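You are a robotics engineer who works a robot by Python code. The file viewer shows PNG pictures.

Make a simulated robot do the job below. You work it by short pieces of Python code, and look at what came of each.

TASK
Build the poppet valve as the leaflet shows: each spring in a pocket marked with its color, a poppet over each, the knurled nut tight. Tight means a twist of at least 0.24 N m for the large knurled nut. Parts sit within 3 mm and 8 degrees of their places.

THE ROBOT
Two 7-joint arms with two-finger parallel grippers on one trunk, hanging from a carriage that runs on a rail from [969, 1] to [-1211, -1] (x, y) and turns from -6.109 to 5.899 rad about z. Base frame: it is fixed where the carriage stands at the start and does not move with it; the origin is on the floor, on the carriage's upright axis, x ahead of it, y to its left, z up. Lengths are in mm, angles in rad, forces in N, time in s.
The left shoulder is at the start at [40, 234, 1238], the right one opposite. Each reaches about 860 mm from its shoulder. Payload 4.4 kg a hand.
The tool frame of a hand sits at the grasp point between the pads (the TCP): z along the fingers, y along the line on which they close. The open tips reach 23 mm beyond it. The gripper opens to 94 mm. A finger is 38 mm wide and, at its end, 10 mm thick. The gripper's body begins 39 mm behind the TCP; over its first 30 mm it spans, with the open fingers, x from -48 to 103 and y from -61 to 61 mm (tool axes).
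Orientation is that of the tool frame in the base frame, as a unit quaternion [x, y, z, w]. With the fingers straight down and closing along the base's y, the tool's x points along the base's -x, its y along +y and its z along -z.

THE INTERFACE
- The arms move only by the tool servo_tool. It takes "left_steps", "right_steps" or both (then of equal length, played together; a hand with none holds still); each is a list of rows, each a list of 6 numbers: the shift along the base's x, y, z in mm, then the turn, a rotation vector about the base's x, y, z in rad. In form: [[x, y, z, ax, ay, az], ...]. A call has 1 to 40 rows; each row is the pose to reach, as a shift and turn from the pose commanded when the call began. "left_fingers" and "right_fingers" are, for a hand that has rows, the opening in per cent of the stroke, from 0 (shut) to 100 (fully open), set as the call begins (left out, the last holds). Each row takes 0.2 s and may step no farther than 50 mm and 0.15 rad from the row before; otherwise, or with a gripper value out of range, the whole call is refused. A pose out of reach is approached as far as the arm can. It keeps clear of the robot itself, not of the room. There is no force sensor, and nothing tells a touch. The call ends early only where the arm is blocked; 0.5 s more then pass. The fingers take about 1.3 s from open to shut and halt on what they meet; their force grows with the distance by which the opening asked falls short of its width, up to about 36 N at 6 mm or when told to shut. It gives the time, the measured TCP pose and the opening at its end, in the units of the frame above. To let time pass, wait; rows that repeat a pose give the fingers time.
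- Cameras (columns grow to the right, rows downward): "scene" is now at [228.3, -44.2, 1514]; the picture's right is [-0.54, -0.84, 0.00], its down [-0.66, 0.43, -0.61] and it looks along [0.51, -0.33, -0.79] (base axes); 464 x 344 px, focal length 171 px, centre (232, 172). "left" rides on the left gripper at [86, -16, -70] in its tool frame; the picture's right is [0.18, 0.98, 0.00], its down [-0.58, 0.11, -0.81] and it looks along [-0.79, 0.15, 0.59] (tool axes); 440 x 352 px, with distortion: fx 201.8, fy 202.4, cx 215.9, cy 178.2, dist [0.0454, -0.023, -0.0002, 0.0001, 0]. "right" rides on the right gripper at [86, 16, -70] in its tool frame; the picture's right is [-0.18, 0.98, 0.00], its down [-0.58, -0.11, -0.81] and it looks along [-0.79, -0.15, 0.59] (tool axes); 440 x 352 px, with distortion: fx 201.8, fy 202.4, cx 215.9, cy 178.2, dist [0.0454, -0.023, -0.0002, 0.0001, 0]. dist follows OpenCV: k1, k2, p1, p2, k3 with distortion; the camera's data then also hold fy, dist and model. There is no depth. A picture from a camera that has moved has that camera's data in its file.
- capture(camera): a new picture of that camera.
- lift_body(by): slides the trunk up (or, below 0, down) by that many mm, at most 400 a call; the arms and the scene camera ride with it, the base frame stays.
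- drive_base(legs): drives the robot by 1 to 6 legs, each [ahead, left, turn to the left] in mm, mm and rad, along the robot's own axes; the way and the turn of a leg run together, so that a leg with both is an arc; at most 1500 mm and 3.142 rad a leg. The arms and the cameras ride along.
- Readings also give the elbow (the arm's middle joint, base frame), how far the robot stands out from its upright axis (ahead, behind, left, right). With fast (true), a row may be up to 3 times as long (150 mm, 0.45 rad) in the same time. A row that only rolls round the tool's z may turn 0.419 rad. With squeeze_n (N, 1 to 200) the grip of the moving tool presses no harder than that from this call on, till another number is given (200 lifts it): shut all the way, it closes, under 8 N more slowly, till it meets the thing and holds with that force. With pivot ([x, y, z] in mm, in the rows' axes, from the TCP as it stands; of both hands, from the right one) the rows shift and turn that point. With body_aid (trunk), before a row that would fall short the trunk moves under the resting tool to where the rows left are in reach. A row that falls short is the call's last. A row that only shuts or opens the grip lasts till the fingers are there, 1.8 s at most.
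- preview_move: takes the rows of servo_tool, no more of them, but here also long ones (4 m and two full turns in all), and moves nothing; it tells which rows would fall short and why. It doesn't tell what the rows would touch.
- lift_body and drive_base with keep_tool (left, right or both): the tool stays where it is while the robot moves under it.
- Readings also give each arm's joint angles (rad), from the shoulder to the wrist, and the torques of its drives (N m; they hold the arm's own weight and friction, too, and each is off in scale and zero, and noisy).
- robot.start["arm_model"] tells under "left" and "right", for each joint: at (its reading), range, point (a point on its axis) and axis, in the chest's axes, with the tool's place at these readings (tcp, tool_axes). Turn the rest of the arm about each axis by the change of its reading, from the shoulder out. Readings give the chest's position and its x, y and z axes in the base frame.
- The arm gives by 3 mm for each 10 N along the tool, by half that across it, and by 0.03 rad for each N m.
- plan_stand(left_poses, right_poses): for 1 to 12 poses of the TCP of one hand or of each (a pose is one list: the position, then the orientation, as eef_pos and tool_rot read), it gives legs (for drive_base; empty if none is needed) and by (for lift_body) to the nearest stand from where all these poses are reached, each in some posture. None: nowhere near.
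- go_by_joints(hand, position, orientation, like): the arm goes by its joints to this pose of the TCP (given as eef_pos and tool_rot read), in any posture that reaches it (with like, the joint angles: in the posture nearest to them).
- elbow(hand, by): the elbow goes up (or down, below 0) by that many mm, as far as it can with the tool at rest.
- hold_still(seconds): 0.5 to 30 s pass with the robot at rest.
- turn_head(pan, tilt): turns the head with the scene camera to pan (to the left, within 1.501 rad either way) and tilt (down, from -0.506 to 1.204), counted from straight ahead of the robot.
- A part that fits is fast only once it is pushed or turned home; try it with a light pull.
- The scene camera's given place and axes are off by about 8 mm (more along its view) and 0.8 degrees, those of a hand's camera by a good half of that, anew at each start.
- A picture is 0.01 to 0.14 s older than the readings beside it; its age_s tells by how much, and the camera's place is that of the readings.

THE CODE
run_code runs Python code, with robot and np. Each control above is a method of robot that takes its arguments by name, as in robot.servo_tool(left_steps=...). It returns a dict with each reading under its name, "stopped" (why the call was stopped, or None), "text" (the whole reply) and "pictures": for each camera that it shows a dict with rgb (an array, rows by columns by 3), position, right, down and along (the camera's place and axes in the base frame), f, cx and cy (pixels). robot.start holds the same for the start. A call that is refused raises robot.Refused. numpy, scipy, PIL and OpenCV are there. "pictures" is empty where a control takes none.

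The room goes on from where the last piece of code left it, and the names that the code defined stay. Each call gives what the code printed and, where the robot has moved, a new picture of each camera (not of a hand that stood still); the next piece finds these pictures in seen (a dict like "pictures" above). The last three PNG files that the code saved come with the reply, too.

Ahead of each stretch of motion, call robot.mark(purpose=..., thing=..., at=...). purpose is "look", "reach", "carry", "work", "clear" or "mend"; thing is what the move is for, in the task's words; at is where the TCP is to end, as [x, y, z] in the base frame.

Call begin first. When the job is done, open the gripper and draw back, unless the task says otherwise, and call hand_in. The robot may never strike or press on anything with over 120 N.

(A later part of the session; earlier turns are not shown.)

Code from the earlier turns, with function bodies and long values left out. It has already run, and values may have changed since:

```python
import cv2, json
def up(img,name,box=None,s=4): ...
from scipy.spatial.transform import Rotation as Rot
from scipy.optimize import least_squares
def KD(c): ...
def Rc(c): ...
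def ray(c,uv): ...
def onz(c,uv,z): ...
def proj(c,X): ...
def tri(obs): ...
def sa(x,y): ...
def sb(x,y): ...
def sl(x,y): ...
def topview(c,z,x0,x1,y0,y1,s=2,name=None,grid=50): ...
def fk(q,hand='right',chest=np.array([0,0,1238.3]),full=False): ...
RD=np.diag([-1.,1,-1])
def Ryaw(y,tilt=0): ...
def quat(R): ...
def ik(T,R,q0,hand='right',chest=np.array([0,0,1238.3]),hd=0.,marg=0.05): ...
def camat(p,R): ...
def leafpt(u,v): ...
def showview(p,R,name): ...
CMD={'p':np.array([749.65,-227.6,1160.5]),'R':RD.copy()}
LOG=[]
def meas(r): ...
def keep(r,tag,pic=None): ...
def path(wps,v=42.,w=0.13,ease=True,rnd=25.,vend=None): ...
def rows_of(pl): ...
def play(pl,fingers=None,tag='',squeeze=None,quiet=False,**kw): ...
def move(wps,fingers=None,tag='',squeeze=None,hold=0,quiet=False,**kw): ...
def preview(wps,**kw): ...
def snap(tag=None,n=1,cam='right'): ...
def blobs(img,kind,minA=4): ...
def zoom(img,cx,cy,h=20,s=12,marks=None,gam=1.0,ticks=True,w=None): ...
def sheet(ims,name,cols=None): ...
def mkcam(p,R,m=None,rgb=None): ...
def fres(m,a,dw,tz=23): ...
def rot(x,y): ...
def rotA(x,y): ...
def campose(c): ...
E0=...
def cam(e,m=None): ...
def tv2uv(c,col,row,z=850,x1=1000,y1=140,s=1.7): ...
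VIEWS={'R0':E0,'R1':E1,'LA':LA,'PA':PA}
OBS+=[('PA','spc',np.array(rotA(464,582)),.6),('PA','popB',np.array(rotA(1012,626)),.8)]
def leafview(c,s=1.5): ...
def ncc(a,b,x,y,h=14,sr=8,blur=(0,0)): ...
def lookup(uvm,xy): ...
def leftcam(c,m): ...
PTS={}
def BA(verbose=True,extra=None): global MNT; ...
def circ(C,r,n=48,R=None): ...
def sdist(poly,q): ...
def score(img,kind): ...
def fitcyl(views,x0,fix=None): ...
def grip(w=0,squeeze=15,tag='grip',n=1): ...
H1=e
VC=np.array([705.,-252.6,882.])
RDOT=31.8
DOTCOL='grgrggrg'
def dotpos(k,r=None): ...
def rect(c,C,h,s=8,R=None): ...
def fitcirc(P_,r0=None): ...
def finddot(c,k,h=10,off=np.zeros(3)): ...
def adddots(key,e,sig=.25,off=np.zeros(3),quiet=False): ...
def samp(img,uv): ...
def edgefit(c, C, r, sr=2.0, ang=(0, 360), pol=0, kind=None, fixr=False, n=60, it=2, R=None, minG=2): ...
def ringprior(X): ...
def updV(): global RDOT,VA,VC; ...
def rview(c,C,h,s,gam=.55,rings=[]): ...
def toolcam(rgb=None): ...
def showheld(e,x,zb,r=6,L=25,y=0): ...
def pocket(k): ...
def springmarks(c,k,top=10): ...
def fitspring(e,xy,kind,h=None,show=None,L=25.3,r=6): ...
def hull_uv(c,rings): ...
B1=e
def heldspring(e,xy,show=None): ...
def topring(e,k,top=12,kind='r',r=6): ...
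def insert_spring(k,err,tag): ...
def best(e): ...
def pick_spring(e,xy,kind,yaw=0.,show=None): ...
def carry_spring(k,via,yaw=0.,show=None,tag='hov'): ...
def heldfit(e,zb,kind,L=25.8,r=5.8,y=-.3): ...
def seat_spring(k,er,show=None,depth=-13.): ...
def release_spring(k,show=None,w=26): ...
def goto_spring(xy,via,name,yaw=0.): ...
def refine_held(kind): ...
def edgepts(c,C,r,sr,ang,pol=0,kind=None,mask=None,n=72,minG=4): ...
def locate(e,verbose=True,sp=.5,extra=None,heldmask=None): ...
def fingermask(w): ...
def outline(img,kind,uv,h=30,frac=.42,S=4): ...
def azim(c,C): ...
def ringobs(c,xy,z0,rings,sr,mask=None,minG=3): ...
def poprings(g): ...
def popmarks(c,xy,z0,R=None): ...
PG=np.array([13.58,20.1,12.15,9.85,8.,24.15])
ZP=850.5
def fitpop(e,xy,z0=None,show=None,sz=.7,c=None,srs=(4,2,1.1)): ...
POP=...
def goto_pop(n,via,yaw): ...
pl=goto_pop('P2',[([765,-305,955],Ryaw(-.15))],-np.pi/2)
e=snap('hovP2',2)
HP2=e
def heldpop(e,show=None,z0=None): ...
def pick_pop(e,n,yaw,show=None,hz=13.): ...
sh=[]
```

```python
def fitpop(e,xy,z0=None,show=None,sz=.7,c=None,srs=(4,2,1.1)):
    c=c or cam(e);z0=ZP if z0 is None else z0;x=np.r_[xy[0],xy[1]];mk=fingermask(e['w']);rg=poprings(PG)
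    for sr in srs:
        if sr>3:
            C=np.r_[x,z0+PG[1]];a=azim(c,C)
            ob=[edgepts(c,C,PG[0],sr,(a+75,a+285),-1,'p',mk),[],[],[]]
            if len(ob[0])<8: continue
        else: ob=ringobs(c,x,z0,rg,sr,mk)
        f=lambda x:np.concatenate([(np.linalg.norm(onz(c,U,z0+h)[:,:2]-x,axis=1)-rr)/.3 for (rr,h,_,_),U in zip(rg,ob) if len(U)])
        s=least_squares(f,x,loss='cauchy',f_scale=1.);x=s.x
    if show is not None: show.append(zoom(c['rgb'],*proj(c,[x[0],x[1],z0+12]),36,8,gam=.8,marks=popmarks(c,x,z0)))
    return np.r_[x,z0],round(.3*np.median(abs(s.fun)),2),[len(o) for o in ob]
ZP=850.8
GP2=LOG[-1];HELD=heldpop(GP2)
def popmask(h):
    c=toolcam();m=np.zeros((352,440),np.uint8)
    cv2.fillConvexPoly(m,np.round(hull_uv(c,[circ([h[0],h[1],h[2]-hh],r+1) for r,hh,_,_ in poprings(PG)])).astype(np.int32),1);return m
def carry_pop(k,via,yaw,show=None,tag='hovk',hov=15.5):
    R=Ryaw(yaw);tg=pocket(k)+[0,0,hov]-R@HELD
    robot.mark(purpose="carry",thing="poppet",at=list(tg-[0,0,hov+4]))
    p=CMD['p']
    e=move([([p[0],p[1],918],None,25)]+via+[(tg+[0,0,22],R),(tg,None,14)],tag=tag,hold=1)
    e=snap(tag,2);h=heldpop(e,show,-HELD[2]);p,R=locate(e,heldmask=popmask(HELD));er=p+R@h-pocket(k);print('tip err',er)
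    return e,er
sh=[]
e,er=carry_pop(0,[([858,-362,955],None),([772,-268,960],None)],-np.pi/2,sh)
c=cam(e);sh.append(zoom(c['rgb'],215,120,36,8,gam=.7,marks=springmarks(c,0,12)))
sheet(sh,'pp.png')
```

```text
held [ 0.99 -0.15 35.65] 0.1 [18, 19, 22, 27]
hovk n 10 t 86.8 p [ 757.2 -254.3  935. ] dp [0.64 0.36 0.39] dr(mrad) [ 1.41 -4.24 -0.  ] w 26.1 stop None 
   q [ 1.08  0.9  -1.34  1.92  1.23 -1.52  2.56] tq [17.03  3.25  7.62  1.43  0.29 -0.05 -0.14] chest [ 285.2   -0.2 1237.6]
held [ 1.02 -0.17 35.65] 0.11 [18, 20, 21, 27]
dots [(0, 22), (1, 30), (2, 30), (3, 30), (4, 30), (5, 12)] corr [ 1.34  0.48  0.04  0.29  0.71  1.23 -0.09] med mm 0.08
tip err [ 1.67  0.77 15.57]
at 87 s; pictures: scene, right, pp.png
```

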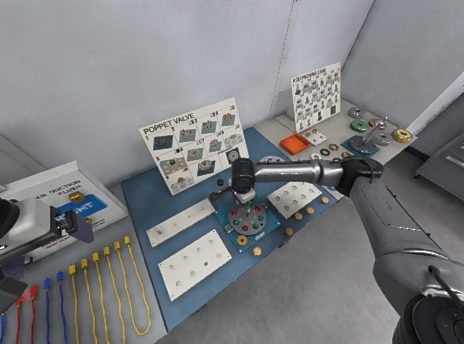

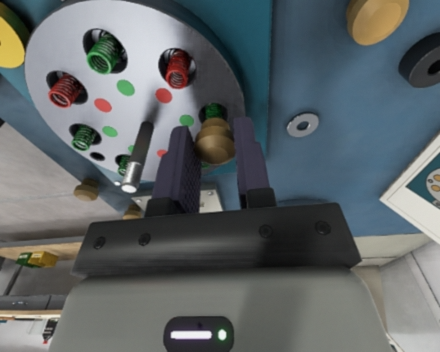

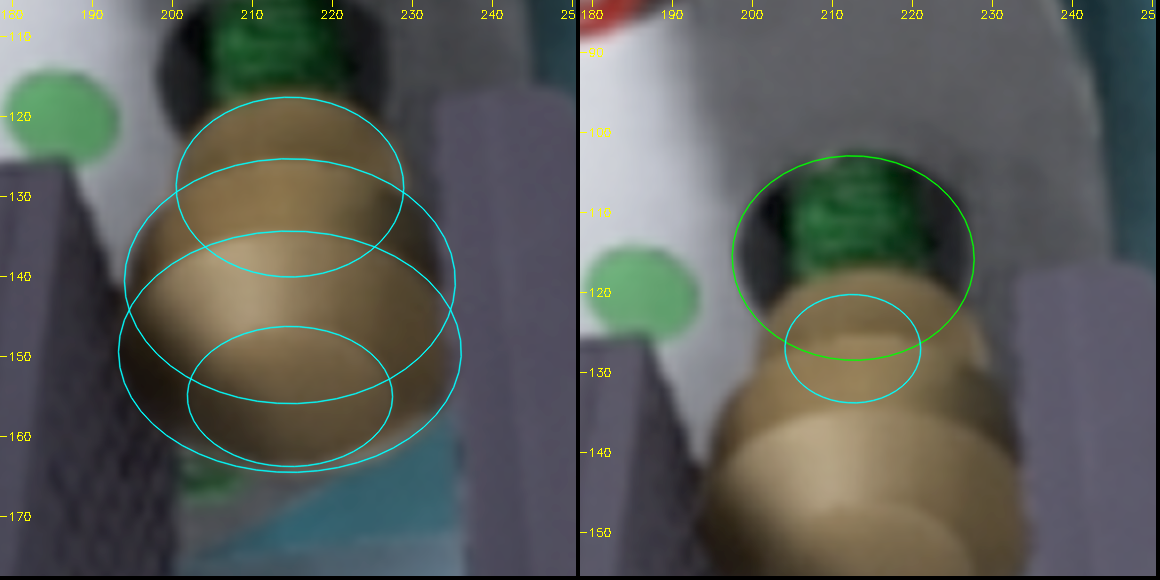

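```python
HK0=e
def adddots2(key,e,sig=.2):
    c=cam(e);mk=fingermask(e['w']+1);ob=[]
    for k in range(8):
        U=edgepts(c,dotpos(k),5.35,1.5,(0,360),-1,DOTCOL[k],mk,n=30,minG=8)
        if len(U)>=27:
            x,res=fitcirc(onz(c,U,VC[2])[:,:2])
            if np.mean(abs(res)<.3)>.85: ob.append((key,'D%d'%k,proj(c,[x[0],x[1],VC[2]]),sig))
    if len(ob)>=3:
        VIEWS[key]=e;OBS[:]=[o for o in OBS if not(o[0]==key and o[1].startswith('D'))]+ob
    return len(ob)
for i,l in enumerate(LOG):
    if l['tag']=='hov' and l['pic'] is not None: print(i,adddots2('v%d'%i,l),end='; ')
print(adddots2('HK0',HK0))
for k,l in(('HP2',HP2),):
    x,_,_=fitpop(l,POP['P2']);VIEWS[k]=l;OBS.append((k,'popB2',proj(cam(l),x+[0,0,PG[1]]),.25))
c=cam(HK0);o=edgefit(c,PTS['spc'],15.9,ang=(azim(c,PTS['spc'])+100,azim(c,PTS['spc'])+260));print(o)
x,_,_=fitpop(HK0,POP['P1']);print(x)
OBS.append(('HK0','popA2',proj(c,x+[0,0,PG[1]]),.4))
for k,l in(('B1',B1),('H1',H1)):
    x,_,_=fitpop(l,POP['P1']);VIEWS[k]=l;OBS.append((k,'popA2',proj(cam(l),x+[0,0,PG[1]]),.3))
xba=BA(False,ringprior);updV();print(PTS['spc'],PTS['popB2'],PTS['popA2'],PTS['s1'])
RPOC=RDOT*52.6/31.8
for k in('HK0','HP2','H1','H3'): print(k,VIEWS[k]['ba'][0]-best(VIEWS[k])[0])
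```

```text
39 1; 50 0; 61 2; 72 5; 83 3; 94 4; 4
(array([ 911.49, -250.99,  866.34]), np.float64(18.15073607849974), 1.0, 10)
[ 857.22 -215.58  850.8 ]

mount [  7.72   0.49  -4.63  -1.95  -4.19 -11.77  17.97   2.67] sd [0.31 0.21 0.33 1.05 1.16 1.19 0.19 0.32] left [ 1.53  2.81 -2.44  1.06 -3.48  2.66] rms 0.42364832282062115
VC [ 704.05 -253.58  884.23] RDOT 31.236620264513284 VA -0.00015373075171559725
[ 910.54 -255.04  866.9 ] [ 876.31 -381.76  871.07] [ 856.41 -216.05  871.19] [ 860.85 -155.88  863.6 ]
HK0 [ 0.27 -0.24 -0.03]
HP2 [-0.01  0.31 -0.25]
H1 [ 0.15  0.04 -0.12]
H3 [ 0.26 -0.28 -0.02]
at 87 s; pictures: none, as the robot has not moved
```

```python
ZP=851.0;ZT=851.7
HELD=heldpop(GP2)
def checkpop(e,k,show=None):
    h=heldpop(e,show,-HELD[2]);p,R=locate(e,heldmask=popmask(HELD));er=p+R@h-pocket(k);print('tip err',er,'cmd',CMD['p']+CMD['R']@h-pocket(k));return er
er=checkpop(HK0,0)
def lower_pop(k,er,depth,g=.85,show=None):
    p=CMD['p'].copy();d=-g*np.array([er[0],er[1],0])
    W=[(p+d+[0,0,-1.5],None,3),(p+d+[0,0,depth-er[2]],None,5)] if np.linalg.norm(d)>.4 else [(p+d+[0,0,depth-er[2]],None,5)]
    e=move(W,tag='inp',hold=1);e=snap('inp',2)
    return e,checkpop(e,k,show)
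sh=[];e,er=lower_pop(0,er,2.5,show=sh)
c=cam(e);sh.append(zoom(c['rgb'],215,130,36,8,gam=.7,marks=springmarks(c,0,12)[:1]))
sheet(sh,'pp.png')
```

```text
held [ 1.26 -0.1  35.45] 0.1 [17, 19, 22, 27]
held [ 1.29 -0.11 35.45] 0.11 [17, 20, 21, 27]
dots [(0, 22), (1, 30), (2, 30), (3, 30), (4, 30), (5, 12)] corr [ 0.39 -0.13  0.06  0.15  0.46  1.36 -0.1 ] med mm 0.09
tip err [ 1.48  0.33 15.02] cmd [ 0.74  0.21 14.93]
inp n 5 t 88.3 p [ 755.9 -254.3  922.1] dp [0.6  0.64 0.01] dr(mrad) [ 0.   -2.83 -0.  ] w 26.1 stop None 
   q [ 1.06  0.9  -1.34  1.91  1.21 -1.5   2.56] tq [17.41  3.16  7.46  1.48  0.39 -0.12 -0.16] chest [ 285.3   -0.3 1237.6]
held [ 1.3  -0.13 35.45] 0.11 [17, 19, 20, 29]
dots [(1, 30), (2, 30), (3, 30), (4, 30), (5, 12)] corr [-0.24 -0.06 -0.36  0.51 -0.39  0.31 -0.04] med mm 0.05
tip err [-0.34 -0.03  2.12] cmd [-0.54 -0.06  2.41]
at 88 s; pictures: scene, right, pp.png
```

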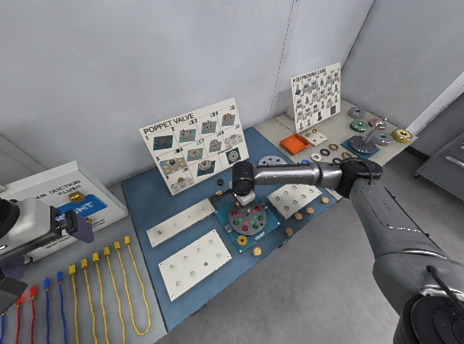

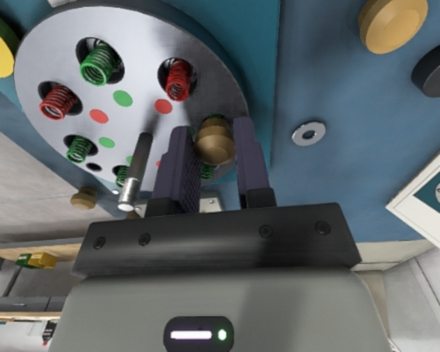

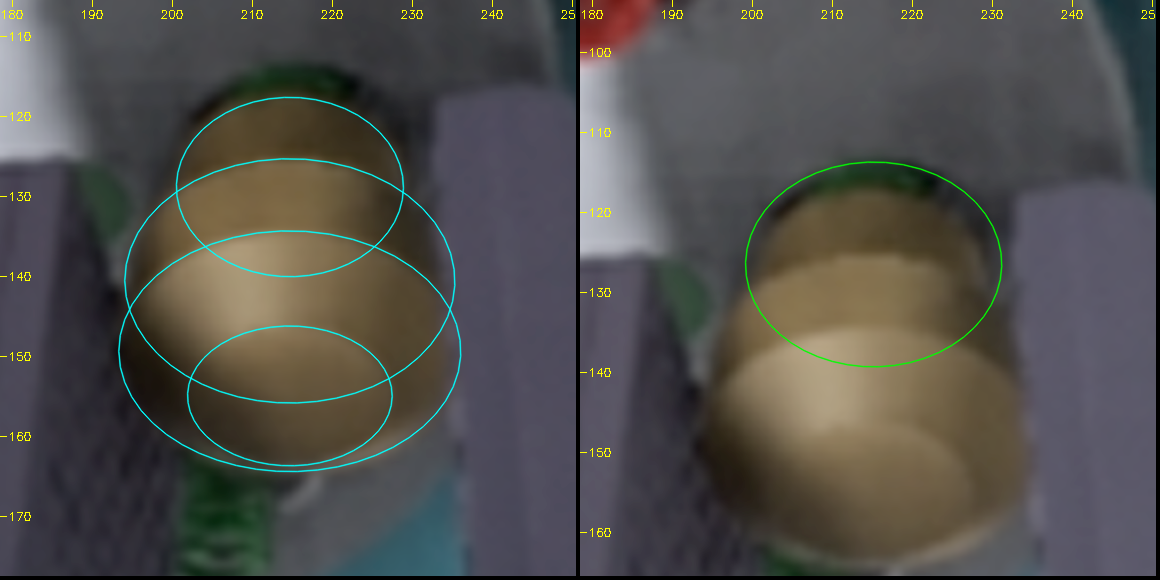

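```python
sh=[];e,er=lower_pop(0,er,-4.5,show=sh)
c=cam(e);sh.append(zoom(c['rgb'],215,135,36,8,gam=.7,marks=springmarks(c,0,12)[:1]))
sheet(sh,'pp.png')
```

```text
inp n 3 t 89.0 p [ 755.7 -255.4  915.3] dp [ 0.1  -0.49 -0.17] dr(mrad) [ 1.41 -4.24 -0.  ] w 26.1 stop None 
   q [ 1.04  0.9  -1.35  1.9   1.2  -1.49  2.55] tq [17.01  3.29  7.6   1.58  0.29 -0.06 -0.2 ] chest [ 285.3   -0.3 1237.6]
held [ 1.21 -0.17 35.45] 0.11 [17, 18, 11, 28]
dots [(1, 30), (2, 30), (3, 30), (4, 30), (5, 12)] corr [-0.09  0.1   0.25  0.21  0.57  0.61 -0.05] med mm 0.05
tip err [-0.19 -0.05 -3.99] cmd [-0.29 -0.12 -4.21]
at 89 s; pictures: scene, right, pp.png
```

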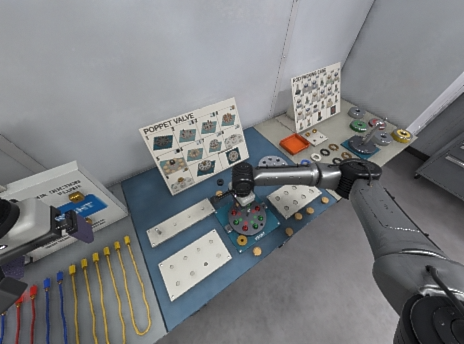

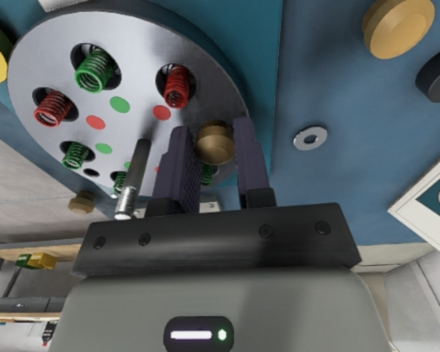

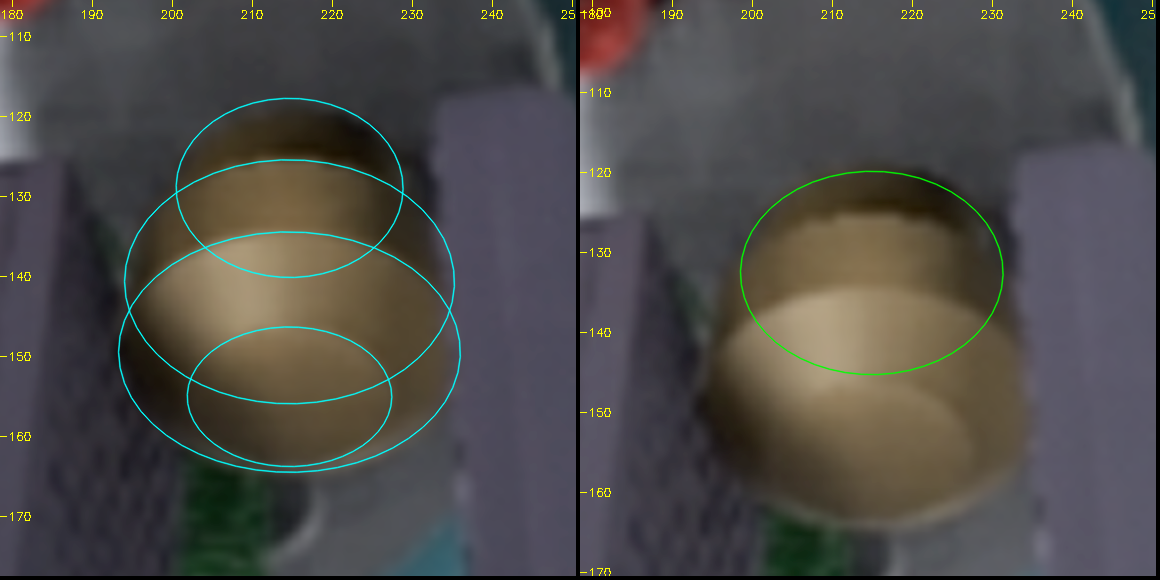

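```python
def fitseated(e,k,z0=-5.,show=None):
    # height of a poppet that stands on the axis of pocket k (+ sideways offset)
    c=cam(e);P_=pocket(k);a=np.radians(azim(c,P_));t=np.array([-np.sin(a),np.cos(a)]);x=np.array([0,z0]);mk=fingermask(e['w'])
    rg=[poprings(PG)[i] for i in(0,1,3)]
    for sr in(3,1.6,1.):
        ob=ringobs(c,P_[:2]+t*x[0],P_[2]+x[1],rg,sr,mk)
        f=lambda x:np.concatenate([(np.linalg.norm(onz(c,U,P_[2]+x[1]+h)[:,:2]-P_[:2]-t*x[0],axis=1)-rr)/.3 for (rr,h,_,_),U in zip(rg,ob) if len(U)])
        s=least_squares(f,x,loss='cauchy',f_scale=1.);x=s.x
    if show is not None: show.append(zoom(c['rgb'],*proj(c,P_+[0,0,8]),36,8,gam=.8,marks=popmarks(c,P_[:2]+t*x[0],P_[2]+x[1])))
    print('seated',k,'side, bottom',x,round(.3*np.median(abs(s.fun)),2),[len(o) for o in ob]);return x
def release_pop(k,show=None):
    robot.mark(purpose="clear",thing="poppet",at=list(CMD['p']+[0,0,40]))
    e=grip(35,None,'relp');e=snap('relp',2);locate(e,heldmask=popmask(HELD))
    return fitseated(e,k,-5.,show)
sh=[];release_pop(0,sh);sheet(sh,'pp.png')
```

```text
relp n 1 t 89.8 p [ 755.7 -255.4  915.3] dp [ 0.1  -0.49 -0.17] dr(mrad) [ 1.41 -4.24 -0.  ] w 35.0 stop None 
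   q [ 1.04  0.9  -1.35  1.9   1.2  -1.49  2.55] tq [17.22  3.53  7.38  1.65  0.4  -0.14 -0.15] chest [ 285.3   -0.3 1237.6]
dots [(1, 30), (2, 30), (3, 30), (4, 30), (5, 12)] corr [-0.03  0.07  0.14  0.2   0.34  0.7  -0.07] med mm 0.06
seated 0 side, bottom [-0.85 -7.45] 0.1 [50, 30, 41]
at 90 s; pictures: scene, right, pp.png
```

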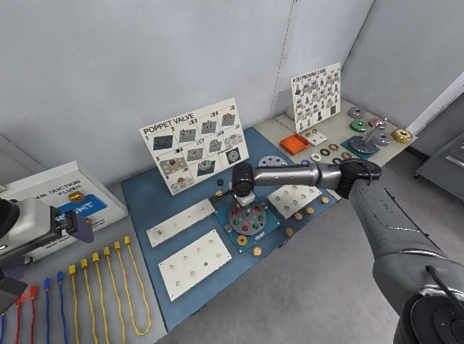

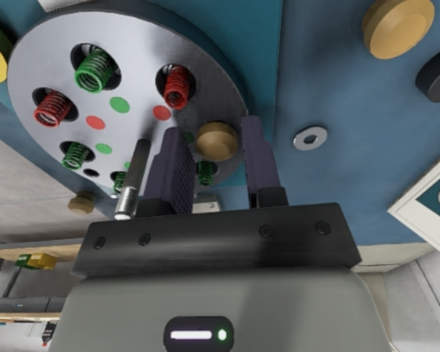

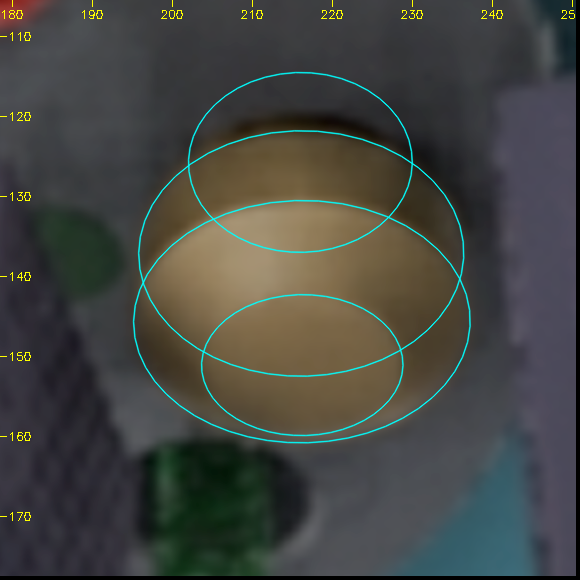

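```python
POP['P1']=(856.4,-216.05);yaw=-np.pi/4;sh=[]
e=play(goto_pop('P1',[([780,-245,952],Ryaw(-1.35))],yaw),tag='hovP');e=snap('hovP',2)
HELD=pick_pop(e,'P1',yaw,sh)
e,er=carry_pop(1,[([838,-216,952],None),([755,-217,958],None)],yaw,sh)
sheet(sh,'pp.png')
```

```text
hovP n 11 t 92.3 p [ 857.1 -215.1  906.6] dp [ 0.7   0.95 -1.4 ] dr(mrad) [-2.61 -1.08  1.36] w 35.0 stop None 
   q [ 1.16  0.64 -1.41  1.49  1.25 -1.46  1.62] tq [21.06  1.05  7.66  0.88  0.36 -0.1  -0.09] chest [ 284.9   -0.8 1237.1]
poppet at [ 855.67 -216.49  851.  ] 0.11 [49, 29, 22, 40]
grip n 1 t 94.4 p [ 854.6 -216.1  886.8] dp [-1.15  0.34 -0.2 ] dr(mrad) [-2.61 -1.08 -0.49] w 25.9 stop None 
   q [ 1.13  0.64 -1.41  1.47  1.23 -1.43  1.61] tq [21.35  1.7   7.43  1.42  0.36 -0.18 -0.16] chest [ 284.9   -0.7 1237.1]
kin [-0.24  0.22 35.74]
held [-0.82 -0.28 35.74] 0.18 [17, 17, 22, 26]
hovk n 9 t 96.3 p [ 739.2 -215.1  937. ] dp [-1.    1.17  1.52] dr(mrad) [-2.61 -1.08 -0.49] w 26.2 stop None 
   q [ 1.11  0.84 -1.41  1.98  1.22 -1.52  1.9 ] tq [17.46  2.57  7.33  1.73  0.33 -0.04 -0.16] chest [ 284.4    0.2 1239.8]
held [-0.87 -0.13 35.74] 0.26 [17, 17, 22, 29]
dots [(1, 22), (2, 30), (3, 30), (4, 30), (5, 30), (6, 14)] corr [-0.29  0.52  0.01  0.83 -0.32  0.38  0.05] med mm 0.05
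tip err [-0.3   0.95 15.85]
at 96 s; pictures: scene, right, pp.png
```

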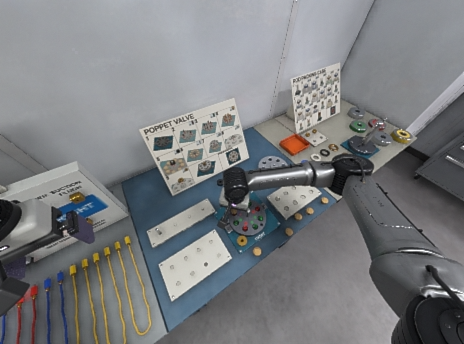

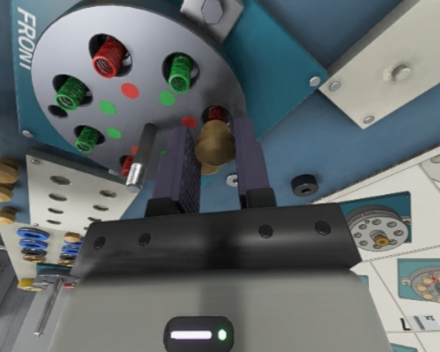

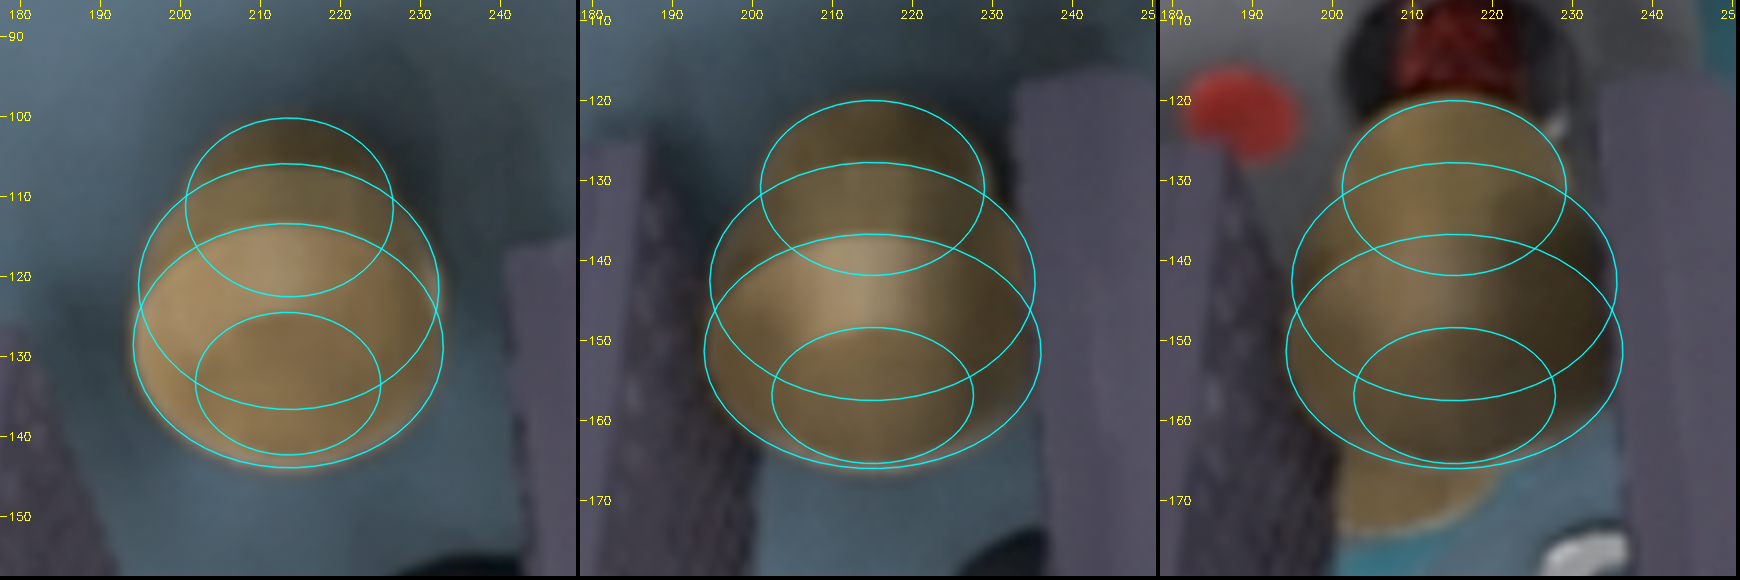

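```python
def heldpop(e,show=None,z0=None):
    z0=z0 if z0 is not None else ZP-best(e)[0][2];mk=fingermask(e['w']);rg=poprings(PG)
    def cm(t):
        Q=Rot.from_rotvec([0,t,0]).as_matrix();piv=np.array([0,0,z0+16]);return mkcam(piv-Q@piv,Q@RD,rgb=e['pic']['rgb']),Q,piv
    x=np.array([0,-.2,0.])
    for sr in(2,1.3,1.):
        ob=ringobs(cm(x[2])[0],x[:2],z0,rg,sr,mk)
        def f(x):
            c=cm(x[2])[0]
            return np.concatenate([(np.linalg.norm(onz(c,U,z0+h)[:,:2]-x[:2],axis=1)-rr)/.3 for (rr,h,_,_),U in zip(rg,ob) if len(U)]+[[x[2]/.05]])
        s=least_squares(f,x,loss='cauchy',f_scale=1.,x_scale=[1,1,.03]);x=s.x
    c,Q,piv=cm(x[2]);h=RD.T@(Q.T@(np.r_[x[:2],z0]-piv)+piv)
    if show is not None: show.append(zoom(c['rgb'],215,140,36,8,gam=.8,marks=popmarks(c,x[:2],z0)))
    print('held',h,'lean deg',round(np.degrees(x[2]),1),round(.3*np.median(abs(s.fun)),2),[len(o) for o in ob]);return h
heldpop(GP2);heldpop(HK0,z0=-35.45);heldpop([l for l in LOG if l['tag']=='gp'][-1])
sh=[];er=checkpop(e,1,sh);sheet(sh,'pp.png')
```

```text
held [ 1.65 -0.08 35.43] lean deg -0.9 0.09 [17, 19, 22, 28]
held [ 1.9  -0.11 35.41] lean deg -1.3 0.1 [18, 20, 22, 27]
held [-0.32 -0.15 35.75] lean deg -1.3 0.11 [17, 18, 22, 25]
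held [-0.15 -0.1  35.75] lean deg -1.6 0.12 [17, 15, 22, 30]
dots [(1, 22), (2, 30), (3, 30), (4, 30), (5, 30), (6, 14)] corr [-0.29  0.52  0.01  0.83 -0.32  0.38  0.05] med mm 0.05
tip err [-0.79  1.48 15.84] cmd [-0.35  0.6  15.49]
at 96 s; pictures: pp.png
```

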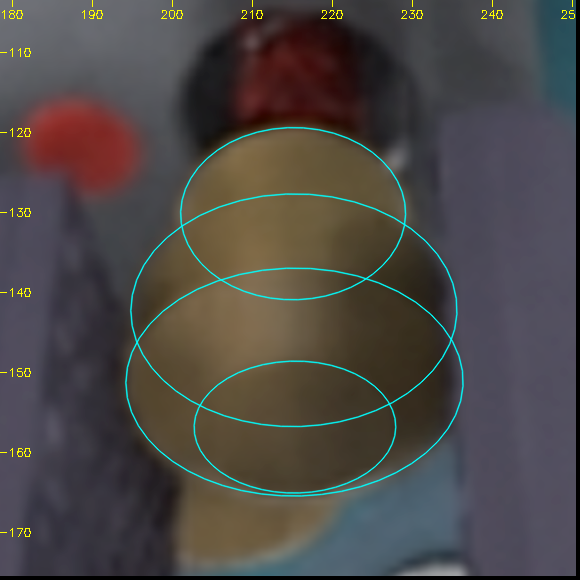

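```python
_heldpop=heldpop
def heldpop(e,show=None,z0=None): return _heldpop(e,show,z0)-[.35,0,0]
er=checkpop(e,1)
sh=[];e,er=lower_pop(1,er,-6.3,show=sh)
if er[2]<-5: release_pop(1,sh)
sheet(sh,'pp.png')
```

```text
held [-0.15 -0.1  35.75] lean deg -1.6 0.12 [17, 15, 22, 30]
dots [(1, 22), (2, 30), (3, 30), (4, 30), (5, 30), (6, 14)] corr [-0.29  0.52  0.01  0.83 -0.32  0.38  0.05] med mm 0.05
tip err [-0.54  1.23 15.84] cmd [-0.1   0.35 15.49]
inp n 7 t 97.8 p [ 740.7 -217.6  912.8] dp [ 0.04 -0.29 -0.53] dr(mrad) [-2.61 -1.08 -0.49] w 26.2 stop None 
   q [ 1.08  0.84 -1.42  1.95  1.19 -1.49  1.89] tq [17.41  2.25  7.23  1.66  0.31 -0.11 -0.18] chest [ 284.3    0.1 1239.8]
held [-0.87 -0.27 35.75] lean deg -0.2 0.11 [18, 20, 6, 31]
dots [(2, 30), (3, 30), (4, 30), (5, 30), (6, 14)] corr [-0.45  0.27  0.25  0.62  0.83  0.22  0.04] med mm 0.06
tip err [ 0.11 -0.94 -6.38] cmd [ 0.74 -1.32 -6.65]
relp n 1 t 98.6 p [ 740.8 -217.6  912.8] dp [ 0.14 -0.29 -0.53] dr(mrad) [-2.61 -1.08 -0.49] w 34.9 stop None 
   q [ 1.08  0.84 -1.42  1.95  1.19 -1.49  1.89] tq [17.44  2.55  7.2   1.59  0.45 -0.16 -0.16] chest [ 284.3    0.1 1239.8]
dots [(2, 30), (3, 30), (4, 30), (5, 30), (6, 12)] corr [-0.47  0.29  0.2   0.33  0.74  0.55  0.05] med mm 0.06
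seated 1 side, bottom [ 0.49 -7.34] 0.1 [42, 28, 38]
at 99 s; pictures: scene, right, pp.png
```

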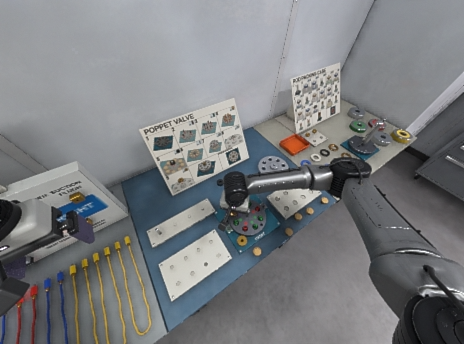

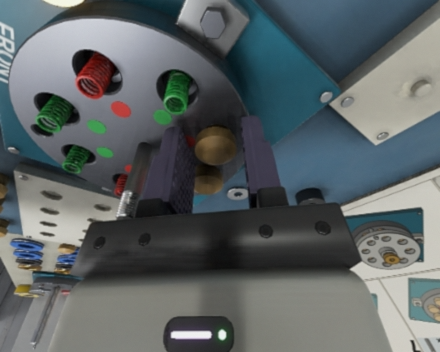

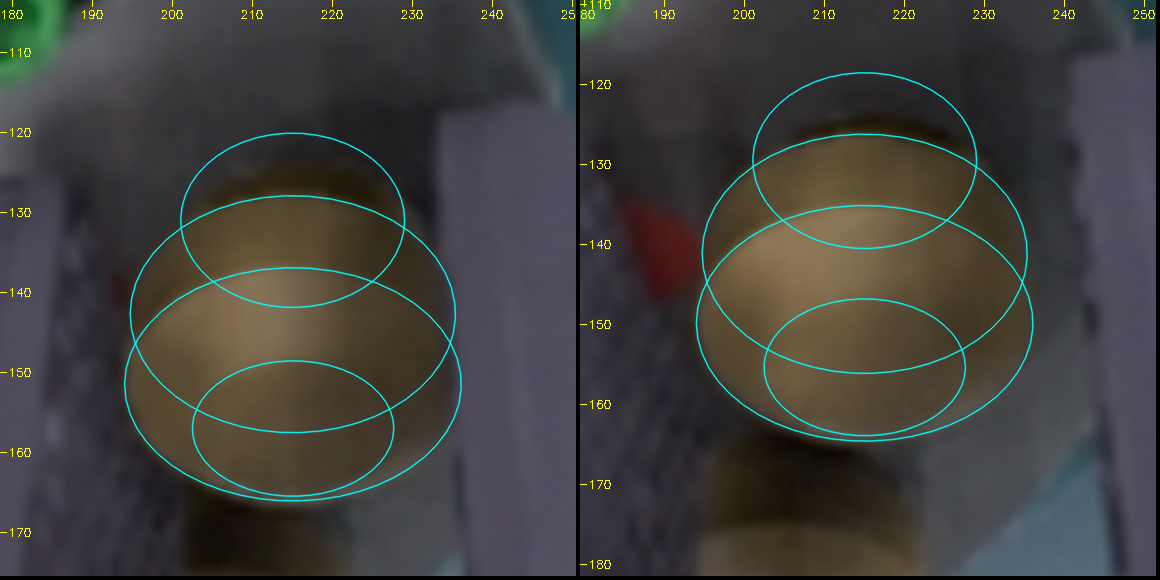

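```python
yaw=0.;sh=[]
pl=goto_pop('P3',[([715,-198,950],Ryaw(-.55)),([610,-205,942],Ryaw(-.05))],yaw)
t=robot.preview_move(right_steps=rows_of(pl))['text'];print(t);assert 'every row' in t
e=play(pl,tag='hovP');e=snap('hovP',2)
HELD=pick_pop(e,'P3',yaw,sh,13.5)
e,er=carry_pop(2,[([605,-205,950],None),([690,-200,958],None)],yaw,sh)
sheet(sh,'pp.png')
```

```text
every row is in reach
hovP n 11 t 101.2 p [ 581.6 -208.2  907.1] dp [-1.72  1.09 -0.9 ] dr(mrad) [ 4. -2.  0.] w 34.9 stop None 
   q [ 1.02  0.98 -1.6   2.42  1.   -1.48  1.48] tq [12.09  2.95  5.07  2.7   0.46 -0.15 -0.1 ] chest [ 285.3    0.3 1238.6]
poppet at [ 582.19 -210.29  851.  ] 0.11 [50, 28, 22, 38]
grip n 1 t 103.1 p [ 583.6 -209.1  887.2] dp [ 1.27  1.09 -0.3 ] dr(mrad) [ 4. -2.  0.] w 26.2 stop None 
   q [ 0.98  0.97 -1.62  2.38  0.95 -1.45  1.46] tq [12.3   3.78  4.92  3.19  0.45 -0.15 -0.16] chest [ 285.4    0.2 1238.6]
kin [ 0.43 -0.54 36.43]
held [ 0.73 -0.05 36.42] lean deg -1.1 0.11 [17, 20, 19, 26]
hovk n 9 t 105.1 p [ 703.5 -202.1  935.7] dp [-0.94 -0.24 -0.46] dr(mrad) [4. 0. 0.] w 26.1 stop None 
   q [ 1.15  0.86 -1.5   2.1   1.22 -1.49  1.24] tq [16.85  2.47  7.17  1.97  0.43 -0.19 -0.14] chest [ 285.4   -0.2 1240.8]
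held [ 0.87 -0.04 36.41] lean deg -1.4 0.1 [18, 18, 22, 32]
dots [(2, 23), (3, 30), (4, 30), (5, 30), (6, 30), (7, 10)] corr [-0.75  0.43 -0.02  0.34  0.4  -0.35  0.04] med mm 0.06
tip err [-1.07  0.74 15.62]
at 105 s; pictures: scene, right, pp.png
```

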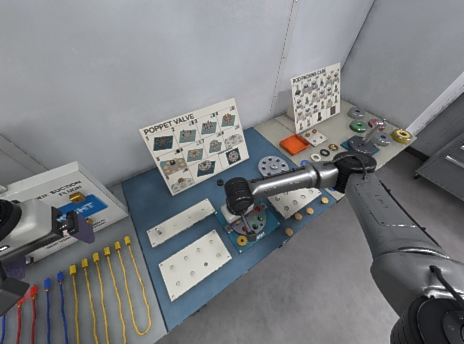

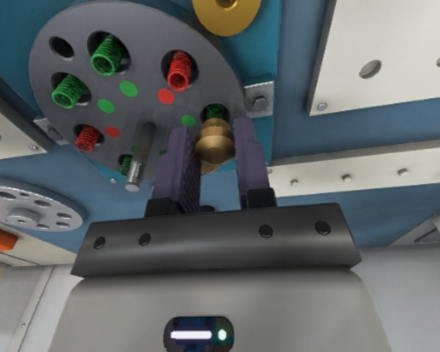

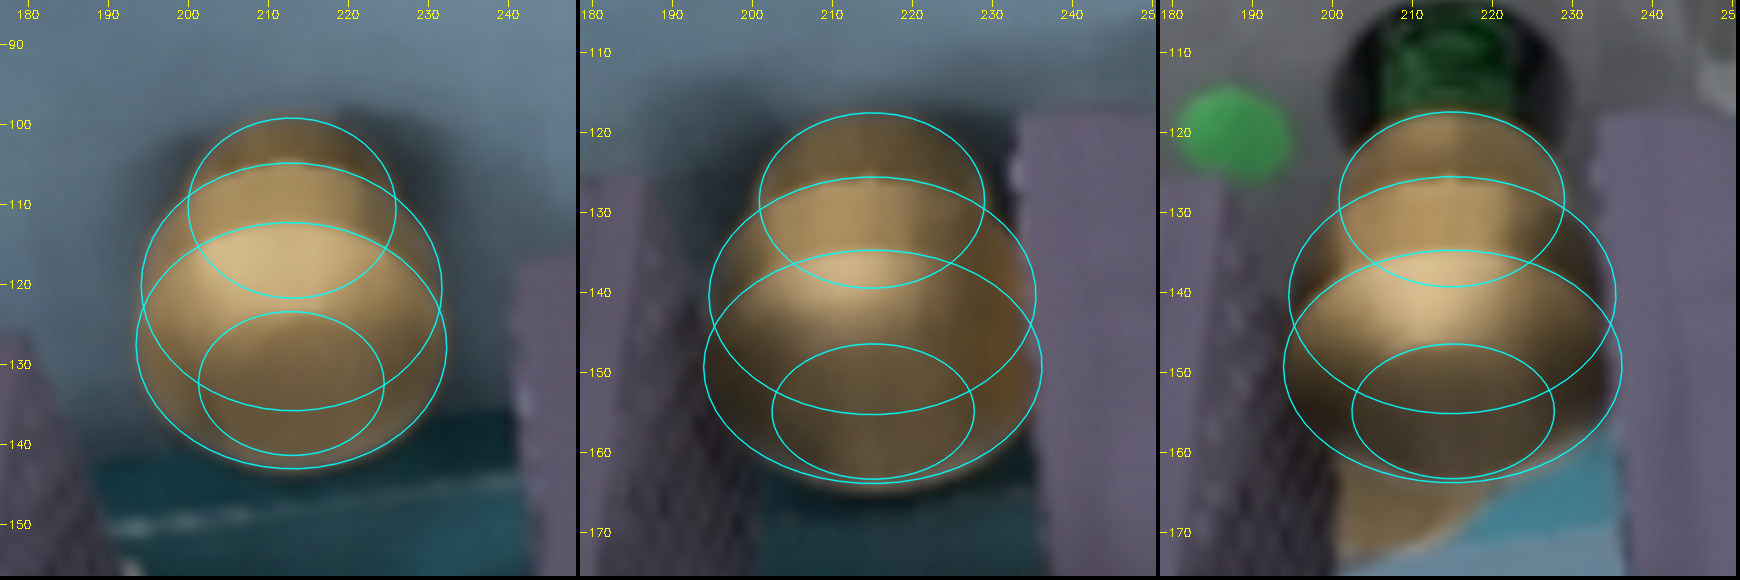

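```python
def finish_pop(k,er,sh):
    e,er=lower_pop(k,er,-6.3,g=.75)
    assert er[2]<-5
    x=release_pop(k,sh);assert abs(x[0])<1.6 and -9<x[1]<-6
sh=[];finish_pop(2,er,sh)
yaw=np.pi/4
pl=goto_pop('P4',[([675,-205,950],Ryaw(.12)),([645,-235,950],Ryaw(.28)),([585,-335,942],Ryaw(.72))],yaw)
t=robot.preview_move(right_steps=rows_of(pl))['text'];print(t);assert 'every row' in t
e=play(pl,tag='hovP');e=snap('hovP',2)
HELD=pick_pop(e,'P4',yaw,None,13.5)
e,er=carry_pop(3,[([585,-335,950],None),([652,-232,958],None)],yaw,sh)
sheet(sh,'pp.png')
```

```text
inp n 7 t 106.5 p [ 705.6 -201.2  915.6] dp [0.36 1.22 1.36] dr(mrad) [ 4. -2.  0.] w 26.1 stop None 
   q [ 1.12  0.85 -1.51  2.06  1.18 -1.46  1.23] tq [16.47  1.89  6.69  1.81  0.34 -0.15 -0.12] chest [ 285.4   -0.2 1240.8]
held [-1.97 -0.44 36.32] lean deg 4.2 0.28 [18, 20, 22, 27]
dots [(3, 30), (4, 30), (5, 30), (6, 30), (7, 9)] corr [-0.28  0.72 -0.03 -0.55  0.19  0.59  0.07] med mm 0.07
tip err [ 3.43  0.1  -5.89] cmd [ 3.51 -0.94 -6.32]
relp n 1 t 107.3 p [ 705.6 -201.2  915.7] dp [0.36 1.22 1.46] dr(mrad) [ 4. -2.  0.] w 35.0 stop None 
   q [ 1.12  0.85 -1.51  2.06  1.18 -1.46  1.23] tq [16.83  2.39  7.07  1.94  0.43 -0.16 -0.16] chest [ 285.4   -0.2 1240.8]
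dots [(3, 30), (4, 30), (5, 30), (6, 30), (7, 9)] corr [-0.27  0.52 -0.13 -0.84  0.03  0.63  0.06] med mm 0.06
seated 2 side, bottom [-0.48 -6.79] 0.1 [43, 30, 38]
every row is in reach
hovP n 11 t 109.7 p [ 572.4 -354.1  908.3] dp [1.6  0.59 0.3 ] dr(mrad) [ 2.61 -1.08  4.95] w 35.0 stop None 
   q [ 1.04  1.43 -1.64  2.38  1.07 -1.23  0.25] tq [ 8.38  6.47  5.    2.    0.39 -0.22 -0.11] chest [ 286.6    0.5 1236.8]
poppet at [ 569.7  -355.01  851.  ] 0.11 [44, 29, 22, 35]
grip n 1 t 111.8 p [ 569.9 -354.9  888.1] dp [0.7  0.14 0.6 ] dr(mrad) [0.   0.   3.11] w 25.9 stop None 
   q [ 1.    1.41 -1.66  2.35  1.02 -1.19  0.26] tq [ 8.38  6.72  5.16  2.25  0.39 -0.19 -0.16] chest [ 286.4    0.4 1236.8]
kin [-0.06 -0.4  36.55]
held [ 0.28  0.14 36.54] lean deg -1.0 0.11 [14, 16, 22, 33]
hovk n 10 t 114.0 p [ 667.1 -214.3  935.4] dp [-0.46  2.88 -0.88] dr(mrad) [3.7  1.53 3.11] w 25.9 stop None 
   q [ 1.18  0.94 -1.56  2.22  1.2  -1.46  0.51] tq [15.79  2.56  6.82  1.88  0.47 -0.2  -0.14] chest [ 286.5    0.6 1237. ]
held [ 0.33  0.14 36.54] lean deg -1.2 0.15 [17, 20, 22, 31]
dots [(0, 10), (3, 24), (4, 30), (5, 30), (6, 30), (7, 30)] corr [-0.38  0.8   0.11  0.79 -0.2   0.23 -0.01] med mm 0.09
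tip err [-0.4   1.71 15.39]
at 114 s; pictures: scene, right, pp.png
```

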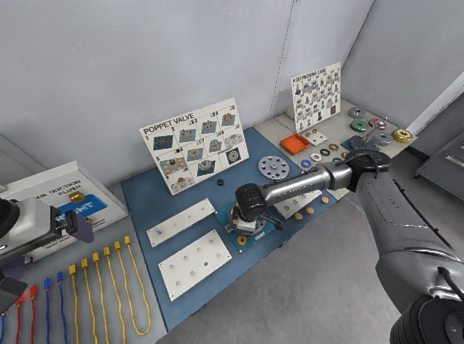

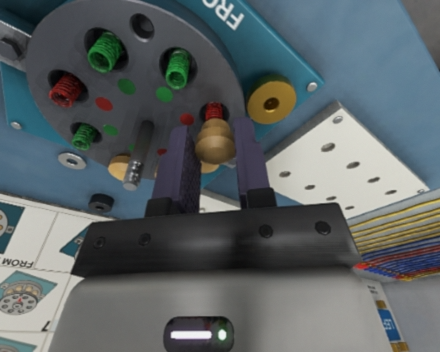

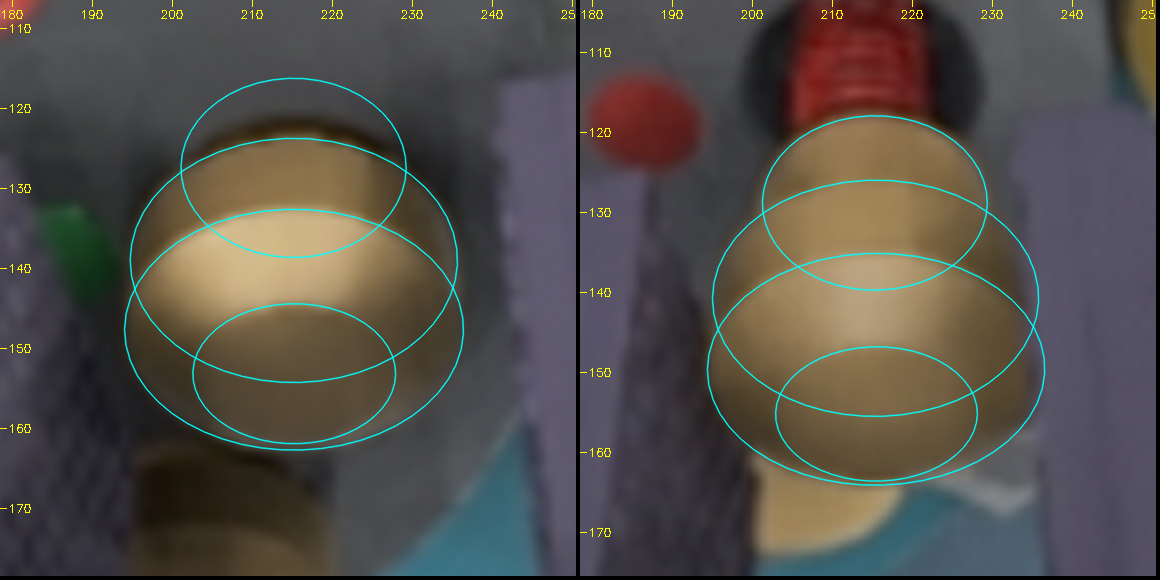

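```python
def lower_pop(k,er,depth,g=.8,show=None):
    p=CMD['p'].copy();d=-g*np.array([er[0],er[1],0])
    W=[(p+d+[0,0,-1.5],None,3),(p+d+[0,0,depth-er[2]],None,5)] if np.linalg.norm(d)>.4 else [(p+d+[0,0,depth-er[2]],None,5)]
    e=move(W,tag='inp',hold=1);e=snap('inp',2)
    p,R=locate(e,heldmask=popmask(HELD));er=p+R@HELD-pocket(k);print('tip err',er);return e,er
sh=[];finish_pop(3,er,sh)
yaw=np.pi/4
pl=goto_pop('P5',[([655,-235,950],None),([602,-408,942],None)],yaw)
t=robot.preview_move(right_steps=rows_of(pl))['text'];print(t);assert 'every row' in t
e=play(pl,tag='hovP');e=snap('hovP',2)
HELD=pick_pop(e,'P5',yaw,sh,13.5)
e,er=carry_pop(4,[([602,-408,950],Ryaw(yaw+.1)),([644,-272,958],Ryaw(np.pi/2-.08))],np.pi/2,sh)
sheet(sh,'pp.png',2)
```

```text
inp n 7 t 115.4 p [ 667.3 -217.7  915.1] dp [-0.57  0.77  0.51] dr(mrad) [3.7  1.53 4.95] w 25.9 stop None 
   q [ 1.16  0.94 -1.6   2.19  1.16 -1.42  0.5 ] tq [14.94  3.6   6.47  2.07  0.33 -0.28 -0.21] chest [ 284.8   -0.8 1236.5]
dots [(0, 11), (4, 27), (5, 30), (6, 30), (7, 30)] corr [-0.47  0.46 -0.33  0.19  0.87  0.17 -0.02] med mm 0.09
tip err [-0.48 -0.46 -6.31]
relp n 1 t 116.2 p [ 667.3 -217.8  915. ] dp [-0.57  0.67  0.41] dr(mrad) [3.7  1.53 4.95] w 35.1 stop None 
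   q [ 1.16  0.94 -1.6   2.19  1.16 -1.42  0.5 ] tq [15.47  1.94  6.23  1.67  0.4  -0.21 -0.11] chest [ 284.8   -1.  1236.6]
dots [(0, 11), (4, 28), (5, 30), (6, 30), (7, 30)] corr [-0.4   0.41 -0.39  0.28  1.01  0.16 -0.01] med mm 0.07
seated 3 side, bottom [ 0.2 -7.6] 0.1 [44, 30, 41]
every row is in reach
hovP n 10 t 118.4 p [ 596.5 -430.3  909.3] dp [0.85 0.57 1.3 ] dr(mrad) [3.7  1.53 4.95] w 35.1 stop None 
   q [ 1.05  1.54 -1.59  2.2   1.22 -1.15 -0.05] tq [ 7.6   7.87  5.74  0.45  0.31 -0.12 -0.19] chest [ 284.8   -1.  1236.6]
poppet at [ 592.84 -429.48  851.  ] 0.15 [35, 29, 22, 38]
grip n 1 t 120.4 p [ 593.1 -429.4  887. ] dp [ 0.75 -0.07 -0.5 ] dr(mrad) [3.7  1.53 4.95] w 26.4 stop None 
   q [ 1.01  1.52 -1.62  2.18  1.17 -1.1  -0.03] tq [ 7.75  7.8   5.96  1.17  0.4  -0.21 -0.2 ] chest [ 284.8   -1.  1236.6]
kin [-0.13 -0.32 36.37]
held [-0.28  0.08 36.38] lean deg -1.1 0.12 [17, 20, 22, 37]
hovk n 12 t 122.9 p [ 652.7 -252.8  935.4] dp [ 0.24  1.4  -0.71] dr(mrad) [-2.83 -2.83  0.  ] w 26.3 stop None 
   q [ 1.19  1.06 -1.59  2.27  1.19 -1.42 -0.34] tq [13.94  2.76  6.37  1.83  0.33 -0.12 -0.12] chest [ 284.1   -1.  1238. ]
held [-0.33  0.07 36.39] lean deg -1.3 0.13 [17, 22, 22, 31]
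dots [(0, 30), (1, 11), (4, 23), (5, 30), (6, 30), (7, 30)] corr [-0.68  0.12  0.08 -0.19  0.85  0.07  0.06] med mm 0.08
tip err [-0.81  0.32 15.39]
at 123 s; pictures: scene, right, pp.png
```

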